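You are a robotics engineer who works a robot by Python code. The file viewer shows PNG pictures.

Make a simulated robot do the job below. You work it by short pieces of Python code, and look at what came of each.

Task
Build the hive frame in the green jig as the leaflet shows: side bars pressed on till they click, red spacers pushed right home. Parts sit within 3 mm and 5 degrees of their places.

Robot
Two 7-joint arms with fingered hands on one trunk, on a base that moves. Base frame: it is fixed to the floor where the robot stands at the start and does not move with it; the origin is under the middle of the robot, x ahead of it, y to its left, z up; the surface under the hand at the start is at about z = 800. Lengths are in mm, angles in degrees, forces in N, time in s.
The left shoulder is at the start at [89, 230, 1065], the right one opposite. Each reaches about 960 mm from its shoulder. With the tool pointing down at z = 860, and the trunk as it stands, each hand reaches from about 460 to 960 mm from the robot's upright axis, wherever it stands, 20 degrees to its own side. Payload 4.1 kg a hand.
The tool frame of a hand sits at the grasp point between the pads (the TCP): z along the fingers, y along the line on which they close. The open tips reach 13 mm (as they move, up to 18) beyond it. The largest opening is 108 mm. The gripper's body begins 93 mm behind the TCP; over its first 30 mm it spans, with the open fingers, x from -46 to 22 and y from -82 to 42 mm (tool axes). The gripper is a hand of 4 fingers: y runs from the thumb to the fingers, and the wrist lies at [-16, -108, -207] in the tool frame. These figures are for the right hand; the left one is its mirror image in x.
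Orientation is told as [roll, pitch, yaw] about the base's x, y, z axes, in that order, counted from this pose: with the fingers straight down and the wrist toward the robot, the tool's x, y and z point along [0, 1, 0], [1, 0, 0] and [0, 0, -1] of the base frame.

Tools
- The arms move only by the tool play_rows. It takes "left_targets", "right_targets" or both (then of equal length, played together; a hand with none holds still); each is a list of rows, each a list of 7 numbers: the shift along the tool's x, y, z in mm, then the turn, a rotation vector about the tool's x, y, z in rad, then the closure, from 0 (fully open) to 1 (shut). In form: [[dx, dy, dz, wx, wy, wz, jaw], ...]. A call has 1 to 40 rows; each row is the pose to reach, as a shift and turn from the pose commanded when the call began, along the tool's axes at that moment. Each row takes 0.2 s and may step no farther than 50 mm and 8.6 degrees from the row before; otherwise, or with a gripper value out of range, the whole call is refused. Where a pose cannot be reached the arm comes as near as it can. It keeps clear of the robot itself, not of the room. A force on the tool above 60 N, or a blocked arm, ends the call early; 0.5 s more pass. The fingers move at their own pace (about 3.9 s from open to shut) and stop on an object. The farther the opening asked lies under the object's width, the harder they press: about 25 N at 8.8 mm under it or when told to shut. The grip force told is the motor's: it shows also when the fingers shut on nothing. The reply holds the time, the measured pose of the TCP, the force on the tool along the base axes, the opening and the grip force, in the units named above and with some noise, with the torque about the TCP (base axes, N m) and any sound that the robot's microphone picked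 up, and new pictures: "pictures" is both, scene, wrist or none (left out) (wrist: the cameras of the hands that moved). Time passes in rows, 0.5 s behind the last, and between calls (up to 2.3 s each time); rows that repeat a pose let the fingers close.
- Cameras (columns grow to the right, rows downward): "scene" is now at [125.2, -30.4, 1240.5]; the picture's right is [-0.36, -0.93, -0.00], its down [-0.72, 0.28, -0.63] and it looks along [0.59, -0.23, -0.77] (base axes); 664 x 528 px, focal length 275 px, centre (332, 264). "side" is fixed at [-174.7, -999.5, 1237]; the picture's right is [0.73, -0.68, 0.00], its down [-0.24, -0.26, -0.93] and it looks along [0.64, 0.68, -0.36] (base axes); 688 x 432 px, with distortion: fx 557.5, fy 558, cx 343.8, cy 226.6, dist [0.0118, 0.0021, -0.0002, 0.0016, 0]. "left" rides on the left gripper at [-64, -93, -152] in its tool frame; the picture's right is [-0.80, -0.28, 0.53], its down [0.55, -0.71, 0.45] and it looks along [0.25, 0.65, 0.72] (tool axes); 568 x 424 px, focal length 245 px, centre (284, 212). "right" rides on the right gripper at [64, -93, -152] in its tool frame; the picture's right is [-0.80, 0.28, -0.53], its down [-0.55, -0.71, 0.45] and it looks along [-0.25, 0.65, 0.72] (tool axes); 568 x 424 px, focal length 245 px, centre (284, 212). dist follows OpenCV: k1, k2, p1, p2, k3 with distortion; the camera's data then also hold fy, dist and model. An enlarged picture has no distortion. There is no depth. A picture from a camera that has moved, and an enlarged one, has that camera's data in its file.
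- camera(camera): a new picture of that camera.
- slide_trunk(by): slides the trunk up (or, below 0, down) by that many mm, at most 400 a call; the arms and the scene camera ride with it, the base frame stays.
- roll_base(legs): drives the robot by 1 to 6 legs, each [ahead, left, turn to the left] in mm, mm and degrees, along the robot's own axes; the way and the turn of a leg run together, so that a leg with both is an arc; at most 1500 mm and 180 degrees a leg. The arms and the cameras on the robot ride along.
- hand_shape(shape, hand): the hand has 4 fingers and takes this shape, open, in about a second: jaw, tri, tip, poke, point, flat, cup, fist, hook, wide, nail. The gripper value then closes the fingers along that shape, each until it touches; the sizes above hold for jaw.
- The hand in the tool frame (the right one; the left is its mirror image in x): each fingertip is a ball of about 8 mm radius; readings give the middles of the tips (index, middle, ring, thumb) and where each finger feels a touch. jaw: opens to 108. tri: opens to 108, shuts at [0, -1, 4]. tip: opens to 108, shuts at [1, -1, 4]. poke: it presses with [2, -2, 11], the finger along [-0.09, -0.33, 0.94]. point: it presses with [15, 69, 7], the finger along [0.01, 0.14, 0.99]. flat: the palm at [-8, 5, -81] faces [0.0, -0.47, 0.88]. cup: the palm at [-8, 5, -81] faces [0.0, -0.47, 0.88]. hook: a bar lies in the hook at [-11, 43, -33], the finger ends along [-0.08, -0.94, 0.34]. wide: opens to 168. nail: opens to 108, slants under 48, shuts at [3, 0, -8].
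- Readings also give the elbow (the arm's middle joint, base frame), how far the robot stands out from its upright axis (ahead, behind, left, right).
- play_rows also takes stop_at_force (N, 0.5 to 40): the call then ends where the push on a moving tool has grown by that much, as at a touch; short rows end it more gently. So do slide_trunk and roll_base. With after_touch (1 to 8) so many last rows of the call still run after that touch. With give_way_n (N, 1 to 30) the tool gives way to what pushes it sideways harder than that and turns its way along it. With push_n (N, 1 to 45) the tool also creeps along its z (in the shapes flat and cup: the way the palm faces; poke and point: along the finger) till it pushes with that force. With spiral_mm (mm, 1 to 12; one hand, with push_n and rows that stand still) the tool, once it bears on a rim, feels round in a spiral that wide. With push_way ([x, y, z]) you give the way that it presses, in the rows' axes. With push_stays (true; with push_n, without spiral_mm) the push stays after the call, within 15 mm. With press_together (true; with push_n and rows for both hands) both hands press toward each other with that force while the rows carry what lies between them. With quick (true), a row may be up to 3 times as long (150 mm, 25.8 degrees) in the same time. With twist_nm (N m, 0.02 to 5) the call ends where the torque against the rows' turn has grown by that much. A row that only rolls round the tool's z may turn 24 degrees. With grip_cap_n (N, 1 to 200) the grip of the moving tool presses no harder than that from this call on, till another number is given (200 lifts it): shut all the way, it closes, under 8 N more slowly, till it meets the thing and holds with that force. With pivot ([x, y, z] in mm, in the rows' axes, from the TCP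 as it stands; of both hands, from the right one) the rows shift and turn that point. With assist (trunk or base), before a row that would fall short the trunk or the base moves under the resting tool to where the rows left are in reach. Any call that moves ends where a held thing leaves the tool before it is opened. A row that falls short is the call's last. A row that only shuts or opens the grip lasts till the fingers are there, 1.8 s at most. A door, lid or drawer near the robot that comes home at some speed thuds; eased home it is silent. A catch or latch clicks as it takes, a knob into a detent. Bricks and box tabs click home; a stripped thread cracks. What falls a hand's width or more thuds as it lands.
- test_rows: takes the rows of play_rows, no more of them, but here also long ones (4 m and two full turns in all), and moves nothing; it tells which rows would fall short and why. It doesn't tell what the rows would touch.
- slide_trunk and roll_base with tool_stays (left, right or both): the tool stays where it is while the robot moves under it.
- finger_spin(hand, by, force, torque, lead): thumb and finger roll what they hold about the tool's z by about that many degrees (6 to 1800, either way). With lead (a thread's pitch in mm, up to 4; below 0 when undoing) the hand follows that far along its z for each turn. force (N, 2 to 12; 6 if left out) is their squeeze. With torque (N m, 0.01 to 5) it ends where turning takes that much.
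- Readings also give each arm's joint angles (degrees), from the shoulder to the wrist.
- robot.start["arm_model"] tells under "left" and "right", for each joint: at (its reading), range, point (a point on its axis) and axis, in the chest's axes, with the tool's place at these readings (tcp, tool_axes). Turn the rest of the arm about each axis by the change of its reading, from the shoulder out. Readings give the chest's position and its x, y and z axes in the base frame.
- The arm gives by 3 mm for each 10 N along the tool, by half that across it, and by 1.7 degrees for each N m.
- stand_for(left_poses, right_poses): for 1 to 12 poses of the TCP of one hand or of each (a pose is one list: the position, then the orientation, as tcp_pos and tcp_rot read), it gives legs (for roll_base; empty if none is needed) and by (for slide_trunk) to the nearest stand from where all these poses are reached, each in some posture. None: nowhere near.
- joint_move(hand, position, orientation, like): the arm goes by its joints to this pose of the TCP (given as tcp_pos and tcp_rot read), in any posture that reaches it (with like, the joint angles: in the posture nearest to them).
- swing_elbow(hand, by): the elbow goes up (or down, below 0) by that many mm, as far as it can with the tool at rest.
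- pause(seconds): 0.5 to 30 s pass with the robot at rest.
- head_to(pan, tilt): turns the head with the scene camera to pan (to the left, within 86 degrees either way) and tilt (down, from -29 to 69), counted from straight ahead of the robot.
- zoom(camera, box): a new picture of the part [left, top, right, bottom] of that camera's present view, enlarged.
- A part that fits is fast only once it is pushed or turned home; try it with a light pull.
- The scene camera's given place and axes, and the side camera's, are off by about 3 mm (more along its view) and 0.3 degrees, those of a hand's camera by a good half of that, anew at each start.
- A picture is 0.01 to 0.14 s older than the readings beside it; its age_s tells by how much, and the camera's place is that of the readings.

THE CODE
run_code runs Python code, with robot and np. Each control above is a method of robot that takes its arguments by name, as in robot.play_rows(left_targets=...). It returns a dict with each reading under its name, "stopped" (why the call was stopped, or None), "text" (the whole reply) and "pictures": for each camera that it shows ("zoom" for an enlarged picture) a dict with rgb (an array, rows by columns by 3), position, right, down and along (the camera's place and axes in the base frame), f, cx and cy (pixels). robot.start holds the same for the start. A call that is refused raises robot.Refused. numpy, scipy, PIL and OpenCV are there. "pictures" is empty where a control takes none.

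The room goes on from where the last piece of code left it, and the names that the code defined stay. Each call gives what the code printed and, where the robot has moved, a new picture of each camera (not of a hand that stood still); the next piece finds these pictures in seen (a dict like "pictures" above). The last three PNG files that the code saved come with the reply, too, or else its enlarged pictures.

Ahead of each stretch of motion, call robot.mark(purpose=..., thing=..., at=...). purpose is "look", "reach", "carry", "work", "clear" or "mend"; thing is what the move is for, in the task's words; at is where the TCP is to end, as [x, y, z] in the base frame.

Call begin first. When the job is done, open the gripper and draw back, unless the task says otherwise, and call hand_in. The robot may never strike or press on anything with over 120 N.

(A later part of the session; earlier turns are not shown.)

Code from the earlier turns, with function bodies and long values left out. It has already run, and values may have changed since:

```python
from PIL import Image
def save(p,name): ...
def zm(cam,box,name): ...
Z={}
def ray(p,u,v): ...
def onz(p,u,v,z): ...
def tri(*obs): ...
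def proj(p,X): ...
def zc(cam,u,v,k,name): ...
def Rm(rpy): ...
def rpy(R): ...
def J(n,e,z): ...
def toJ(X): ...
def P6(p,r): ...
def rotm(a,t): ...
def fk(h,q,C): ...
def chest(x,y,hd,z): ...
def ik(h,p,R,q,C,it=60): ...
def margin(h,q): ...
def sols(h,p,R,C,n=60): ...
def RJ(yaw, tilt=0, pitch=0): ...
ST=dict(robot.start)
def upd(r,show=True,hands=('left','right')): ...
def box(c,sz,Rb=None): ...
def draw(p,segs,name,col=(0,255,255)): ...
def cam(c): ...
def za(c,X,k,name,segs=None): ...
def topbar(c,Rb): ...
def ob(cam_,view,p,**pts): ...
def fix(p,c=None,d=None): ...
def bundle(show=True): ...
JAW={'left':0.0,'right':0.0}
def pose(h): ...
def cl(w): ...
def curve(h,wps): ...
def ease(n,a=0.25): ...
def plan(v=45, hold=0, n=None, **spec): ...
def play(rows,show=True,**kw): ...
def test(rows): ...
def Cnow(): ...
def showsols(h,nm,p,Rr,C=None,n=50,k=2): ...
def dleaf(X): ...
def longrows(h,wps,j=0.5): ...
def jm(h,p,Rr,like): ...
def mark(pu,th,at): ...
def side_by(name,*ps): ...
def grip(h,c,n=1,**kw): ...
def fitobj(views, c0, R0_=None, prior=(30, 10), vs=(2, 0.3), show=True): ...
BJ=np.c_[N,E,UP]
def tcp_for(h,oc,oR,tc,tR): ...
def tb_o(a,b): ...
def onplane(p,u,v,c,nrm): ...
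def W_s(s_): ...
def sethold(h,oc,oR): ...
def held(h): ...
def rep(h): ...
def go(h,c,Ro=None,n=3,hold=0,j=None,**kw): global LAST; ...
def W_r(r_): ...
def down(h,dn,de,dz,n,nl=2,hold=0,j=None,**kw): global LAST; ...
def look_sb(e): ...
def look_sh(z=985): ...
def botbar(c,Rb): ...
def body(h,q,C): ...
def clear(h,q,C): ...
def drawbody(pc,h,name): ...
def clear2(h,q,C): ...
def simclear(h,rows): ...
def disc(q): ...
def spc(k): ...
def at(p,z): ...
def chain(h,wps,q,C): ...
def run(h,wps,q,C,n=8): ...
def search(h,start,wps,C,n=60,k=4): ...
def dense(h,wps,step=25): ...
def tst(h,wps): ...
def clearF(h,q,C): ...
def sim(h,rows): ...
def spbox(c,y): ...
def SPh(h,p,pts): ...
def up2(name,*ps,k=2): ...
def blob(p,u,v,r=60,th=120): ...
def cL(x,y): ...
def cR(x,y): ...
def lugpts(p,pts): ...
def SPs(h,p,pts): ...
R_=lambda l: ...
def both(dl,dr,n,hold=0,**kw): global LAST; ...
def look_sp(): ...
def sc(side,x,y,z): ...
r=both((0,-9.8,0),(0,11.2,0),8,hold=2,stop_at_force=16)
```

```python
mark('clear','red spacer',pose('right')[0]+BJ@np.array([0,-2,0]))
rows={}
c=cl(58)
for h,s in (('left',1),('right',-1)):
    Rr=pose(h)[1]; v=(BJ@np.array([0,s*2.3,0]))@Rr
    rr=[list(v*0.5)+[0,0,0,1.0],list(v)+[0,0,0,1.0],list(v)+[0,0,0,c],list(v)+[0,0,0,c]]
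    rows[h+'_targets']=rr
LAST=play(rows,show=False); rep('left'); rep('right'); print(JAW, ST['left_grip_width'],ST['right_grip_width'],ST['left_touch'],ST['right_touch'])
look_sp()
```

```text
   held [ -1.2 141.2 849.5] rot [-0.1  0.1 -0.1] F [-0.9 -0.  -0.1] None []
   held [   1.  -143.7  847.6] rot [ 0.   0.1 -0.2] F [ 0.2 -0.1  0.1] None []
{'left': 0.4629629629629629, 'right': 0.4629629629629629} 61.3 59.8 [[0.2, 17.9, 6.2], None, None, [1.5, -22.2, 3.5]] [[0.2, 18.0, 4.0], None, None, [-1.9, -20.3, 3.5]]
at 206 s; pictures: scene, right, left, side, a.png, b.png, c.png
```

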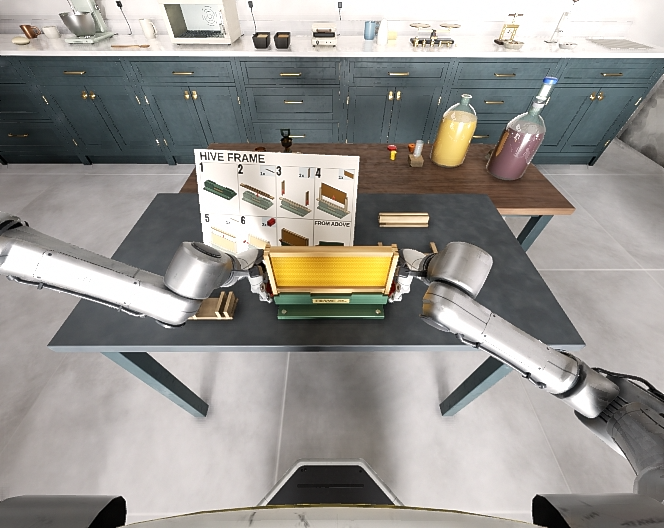

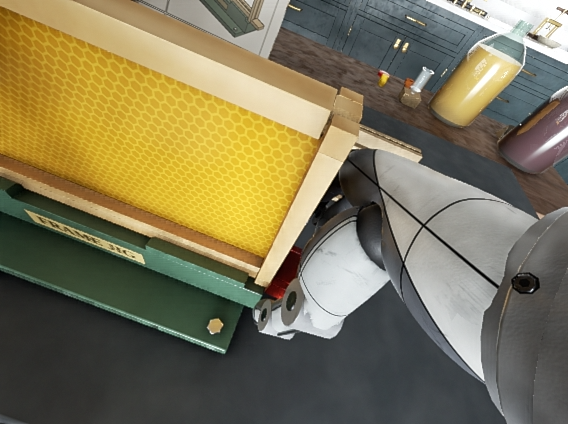

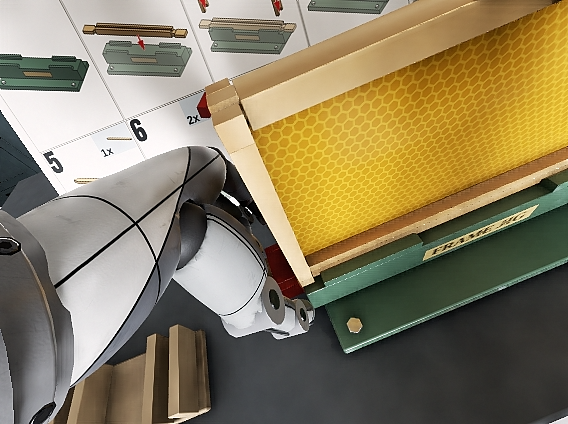

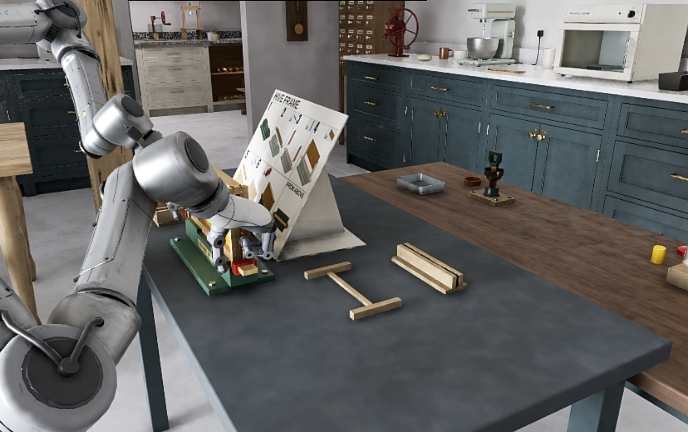

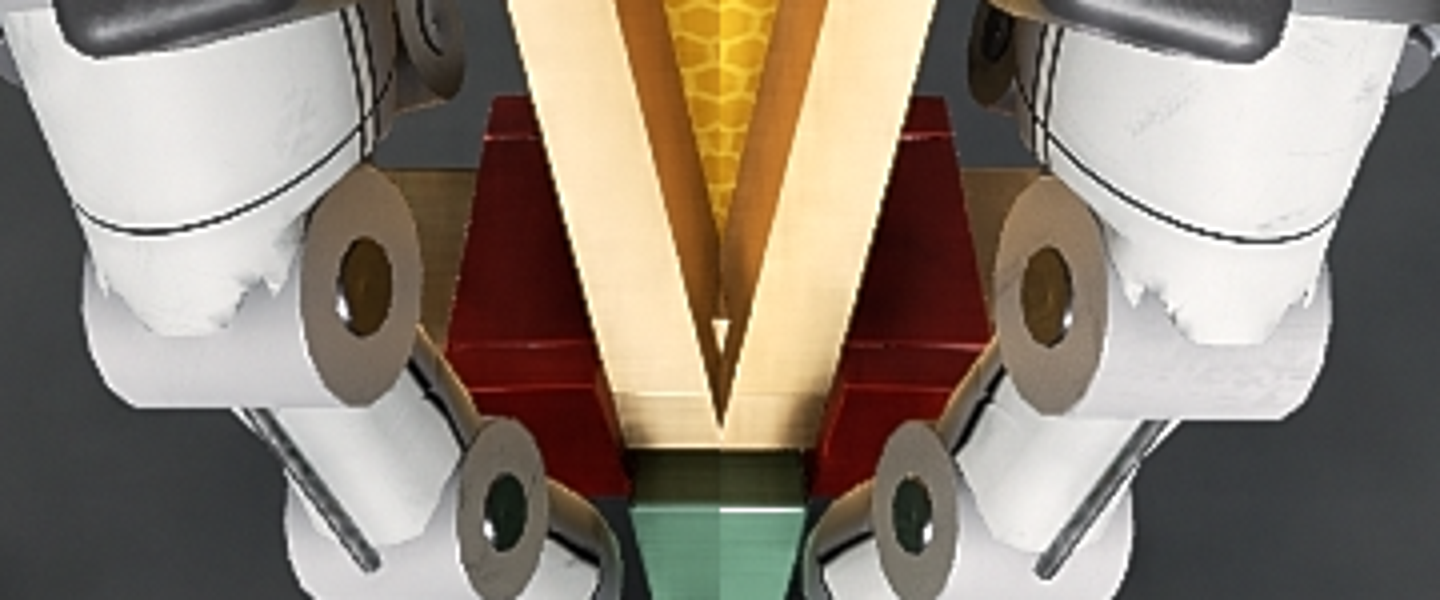

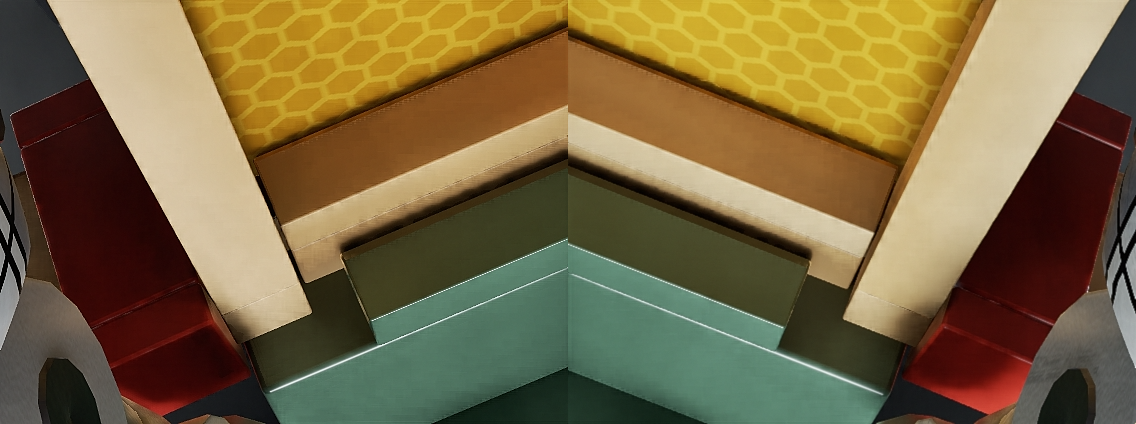

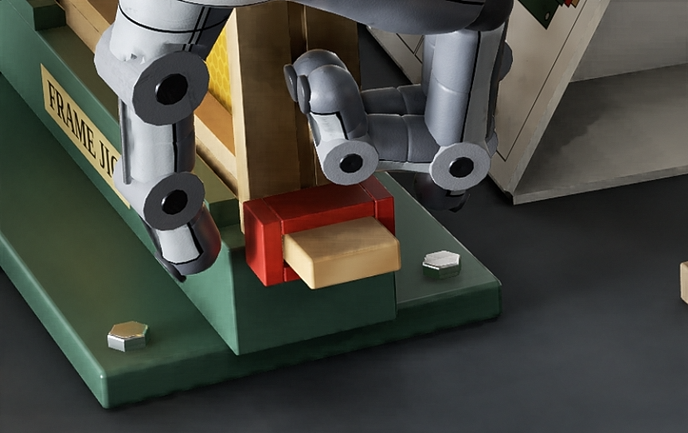

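```python
pl,Rl=pose('left'); pr,Rr_=pose('right')
D=lambda n,e,z: BJ@np.array([n,e,z],float)
rows=plan(left=([(pl+D(0,45,18),Rl),(pl+D(-10,120,100),Rl)],None),right=([(pr+D(0,-45,18),Rr_),(pr+D(-10,-120,100),Rr_)],None),n=12)
print(len(rows['left_targets']))
test(rows)
print(np.round([toJ(pl+Rl@np.array(x[:3])) for x in rows['left_targets']]))
```

```text
12
12 rows: every row is in reach
left fingertips at the last pose, as now bent (base frame): [[401.0, 116.0, 951.0], [367.0, 151.0, 1000.0], [368.0, 171.0, 1003.0], [330.0, 137.0, 950.0]]
right fingertips at the last pose, as now bent (base frame): [[278.0, -392.0, 952.0], [231.0, -408.0, 1001.0], [223.0, -425.0, 1005.0], [205.0, -378.0, 951.0]]
[[  2. 146. 856.]
 [  2. 158. 860.]
 [  2. 172. 865.]
 [  2. 186. 873.]
 [  0. 199. 881.]
 [ -1. 211. 890.]
 [ -2. 223. 901.]
 [ -4. 234. 913.]
 [ -5. 245. 926.]
 [ -7. 254. 940.]
 [ -8. 260. 951.]
 [ -8. 262. 955.]]
at 206 s; pictures: scene, side
```

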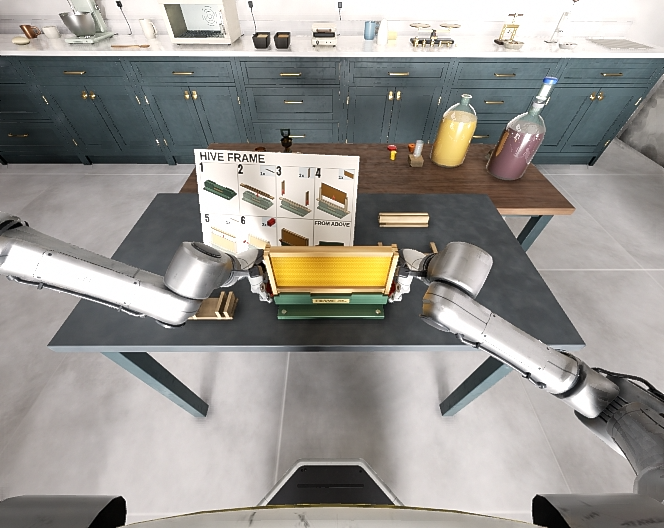

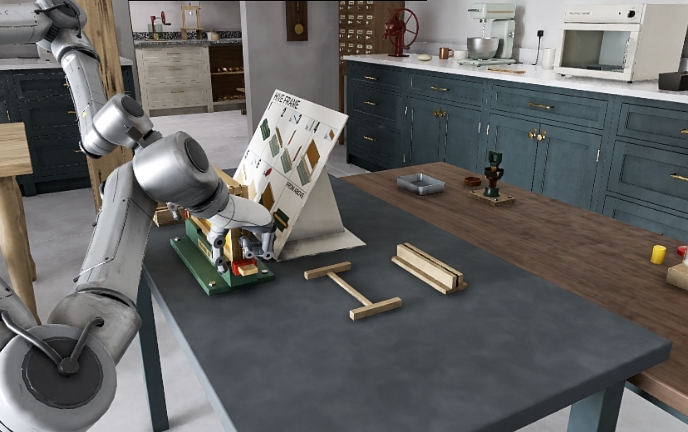

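```python
j0=JAW['left']; jf=lambda s: j0*(1-np.clip((s-0.15)/0.5,0,1))
rows=plan(left=([(pl+D(0,45,18),Rl),(pl+D(-10,120,100),Rl)],jf),right=([(pr+D(0,-45,18),Rr_),(pr+D(-10,-120,100),Rr_)],jf),n=10)
sim('left',rows)
mark('clear','hive frame',pr+D(-10,-120,100))
LAST=play(rows,show=False); print(LAST['text'][:900])
Z['all']=za('scene',J(0,-3,900),3.4,'a.png')
Z['hl']=za('left',J(0,145,850),5,'b.png'); Z['hr']=za('right',J(0,-150,850),5,'b.png'); side_by('b.png',Z['hl'],Z['hr'])
Z['d1']=za('side',J(0,-60,890),4,'c.png')
```

```text
left leaf,frame [133   0] [197, 110] [  97.   89. -127.  136.   22.  -31.  113.] [-305.5  573.8 1310.2]
t: 208.5
left_tcp_pos: [365.1, 124.6, 952.7]
left_tcp_rot: [-18.4, -0.1, -13.8]
left_force: [-0.3, -0.4, 0.8]
left_moment: [0.0, 0.01, 0.0]
left_grip_width: 102.9
left_grip_force: 0.1
left_shape: tip
left_fingertips: [[0.4, 59.4, 3.8], [8.9, -4.0, -50.4], [26.6, -7.6, -59.8], [7.1, -61.3, 1.9]]
left_joint angles: [97.4, 89.4, -127.2, 136.5, 21.0, -31.3, 113.1]
left_elbow: [143.1, 497.7, 1311.7]
right_tcp_pos: [241.4, -384.7, 955.1]
right_tcp_rot: [17.3, -0.2, -14.8]
right_force: [-0.2, -0.4, -0.2]
right_moment: [-0.03, 0.01, 0.0]
right_grip_width: 101.2
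right_grip_force: 0.0
right_shape: tip
right_fingertips: [[1.0, 61.1, 2.9], [-9.5, -3.4, -51.2], [-27.4, -6.8, -59.6], [-8.2, -62.2, 1.6]]
right_joint angles: [19.3, 61.3, -19.5, 139.8, 46.8, -78.9, 66.6]
right_elbow: [-154.8, -597.8, 1017.6]
left joints allow a turn about the tool's z of: [360.0, -160.0]
right joints allow a turn about t
at 210 s; pictures: scene, right, left, side, a.png, b.png, c.png
```

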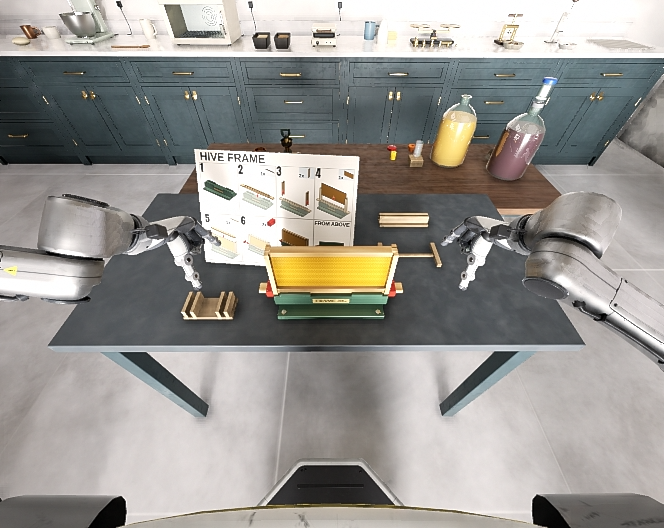

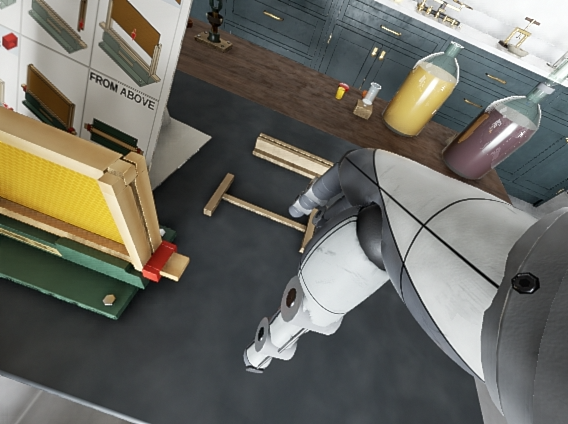

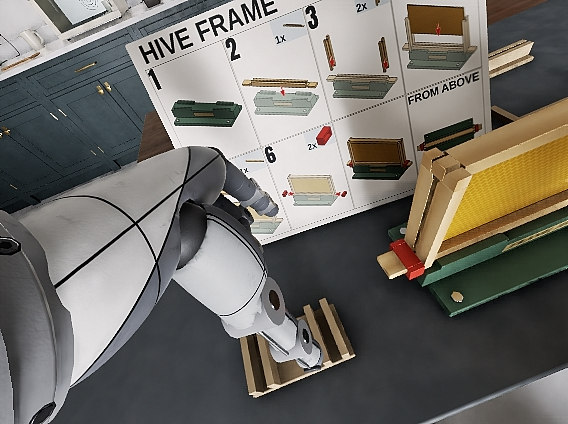

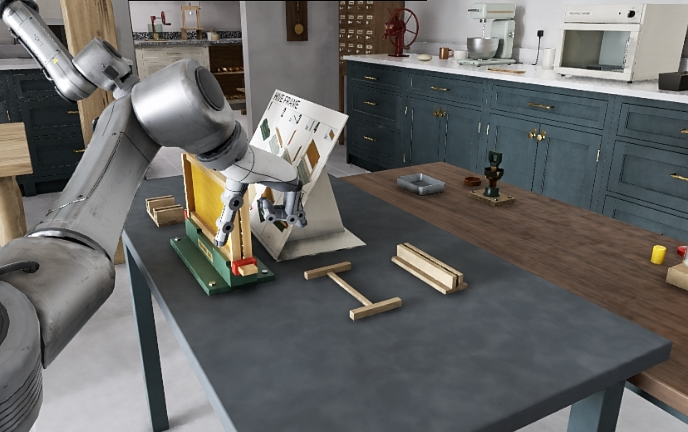

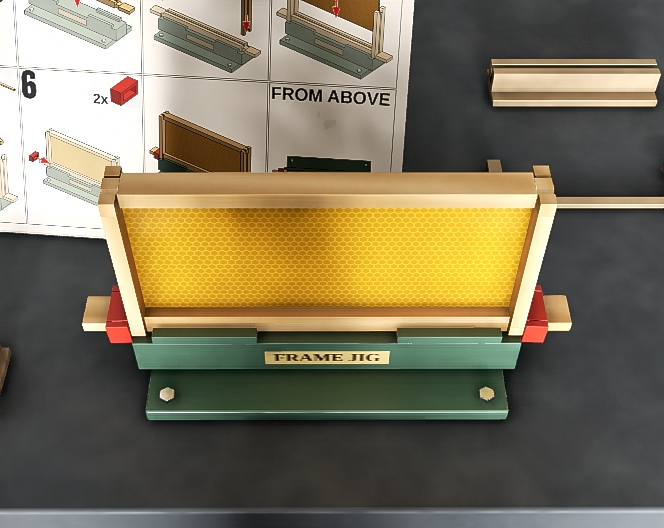

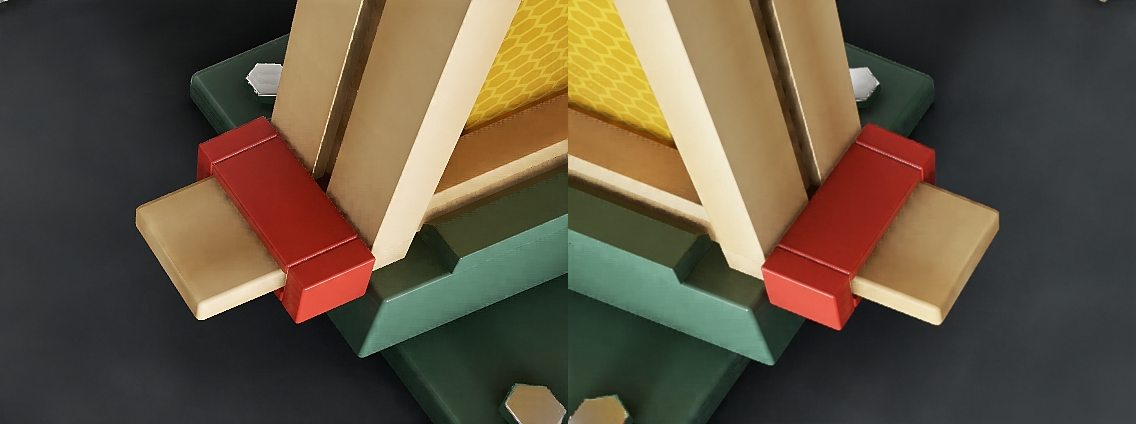

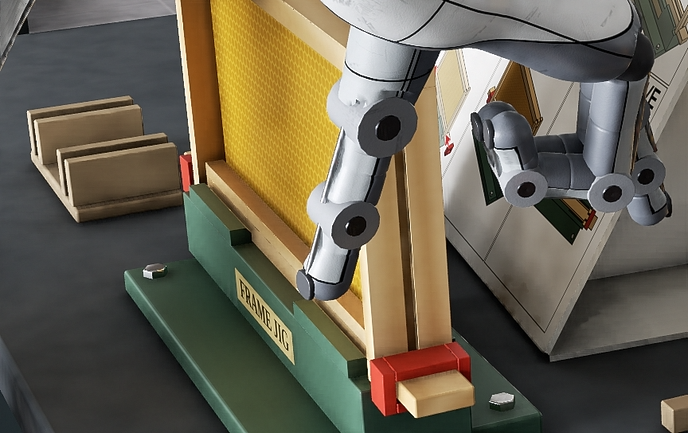

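```python
a=zc('left',378,160,6,'a.png'); b=zc('left',448,135,6,'a.png'); c_=zc('left',313,185,6,'a.png')
Image.fromarray(np.hstack([c_['rgb'],a['rgb'],b['rgb']])).save('a.png')
a=za('left',J(0,132,972),5,'b.png'); b=za('right',J(0,-137,972),5,'b.png'); side_by('b.png',a,b)
Z['sL']=za('scene',J(0,140,900),6,'c.png'); Z['sR']=za('scene',J(0,-145,900),6,'c.png')
up2('c.png',Z['sL']['rgb'][60:480,220:450],Z['sR']['rgb'][60:480,214:444],k=3)
```

```text
at 214 s; pictures: a.png, b.png, c.png
```

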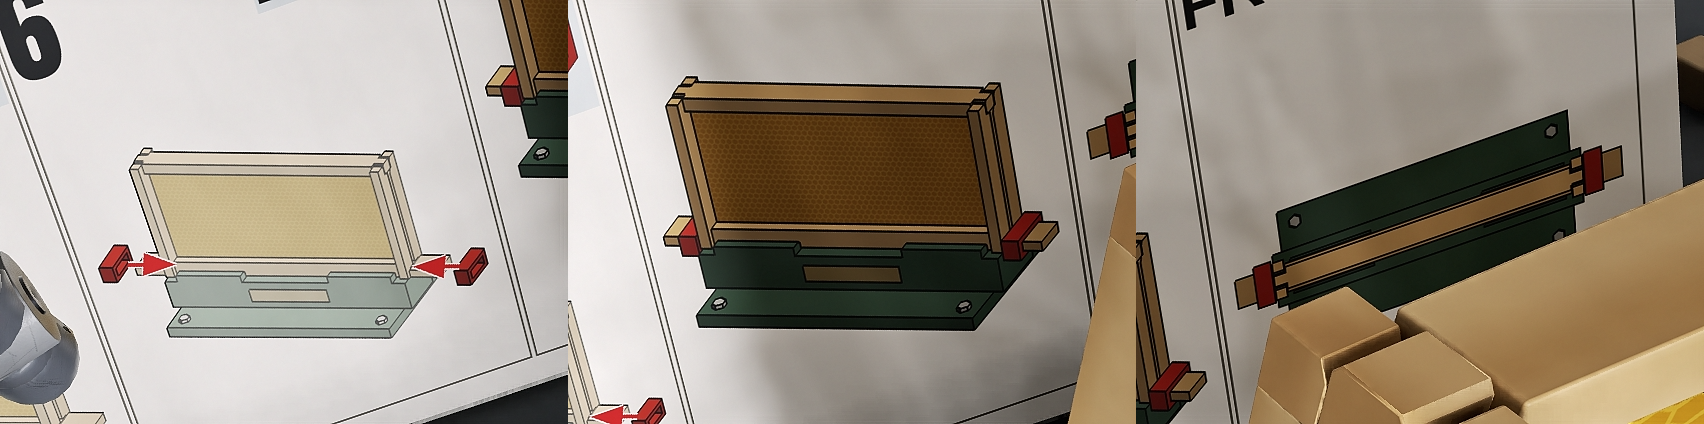

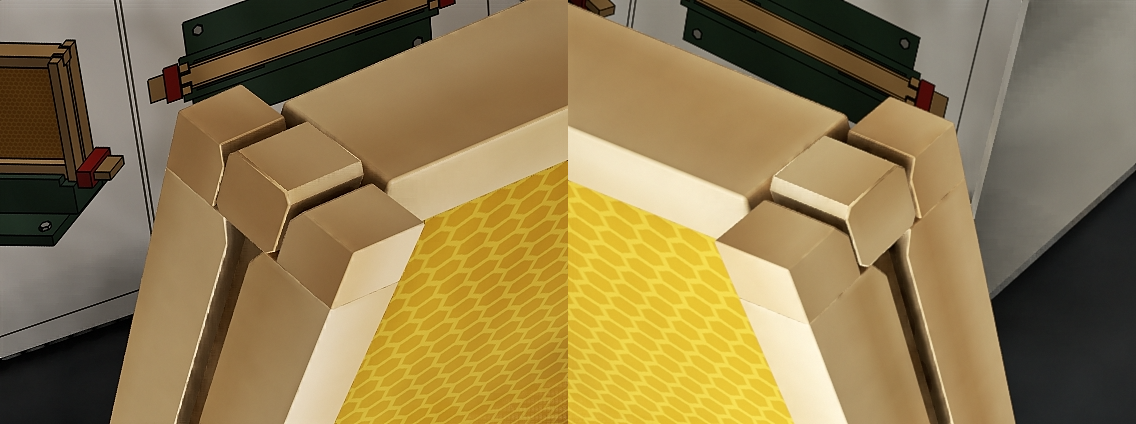

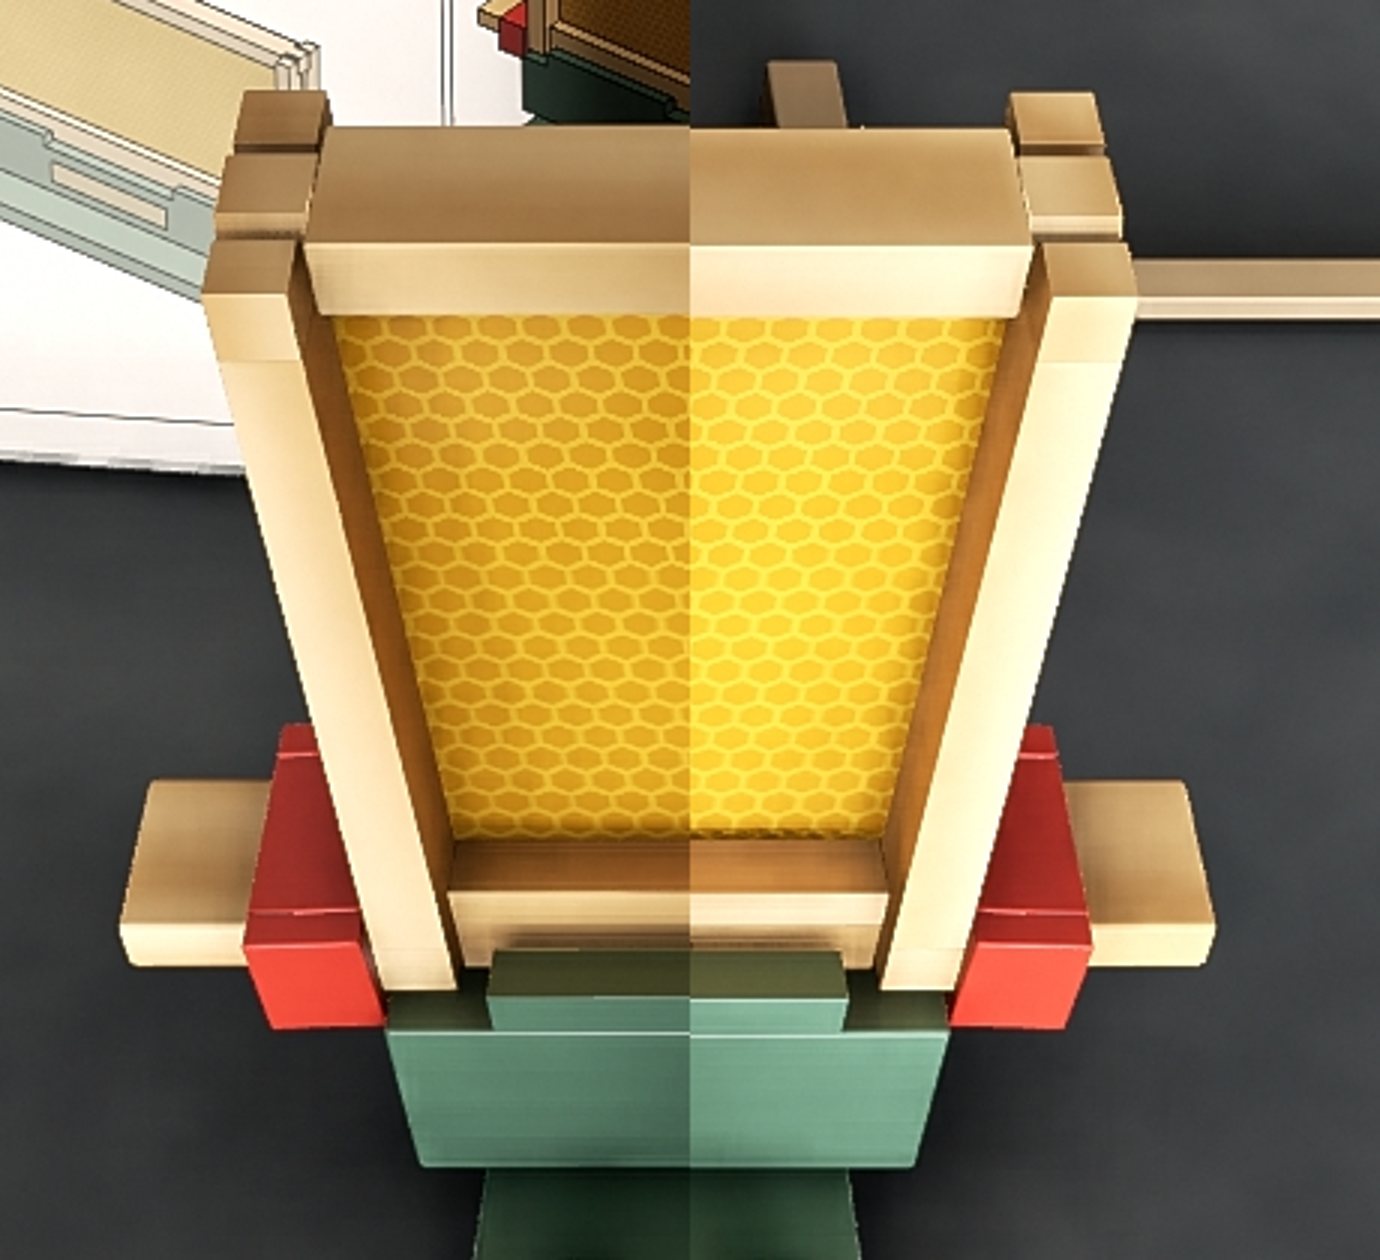

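Request:
hand_in()

```text
Handed in.
```

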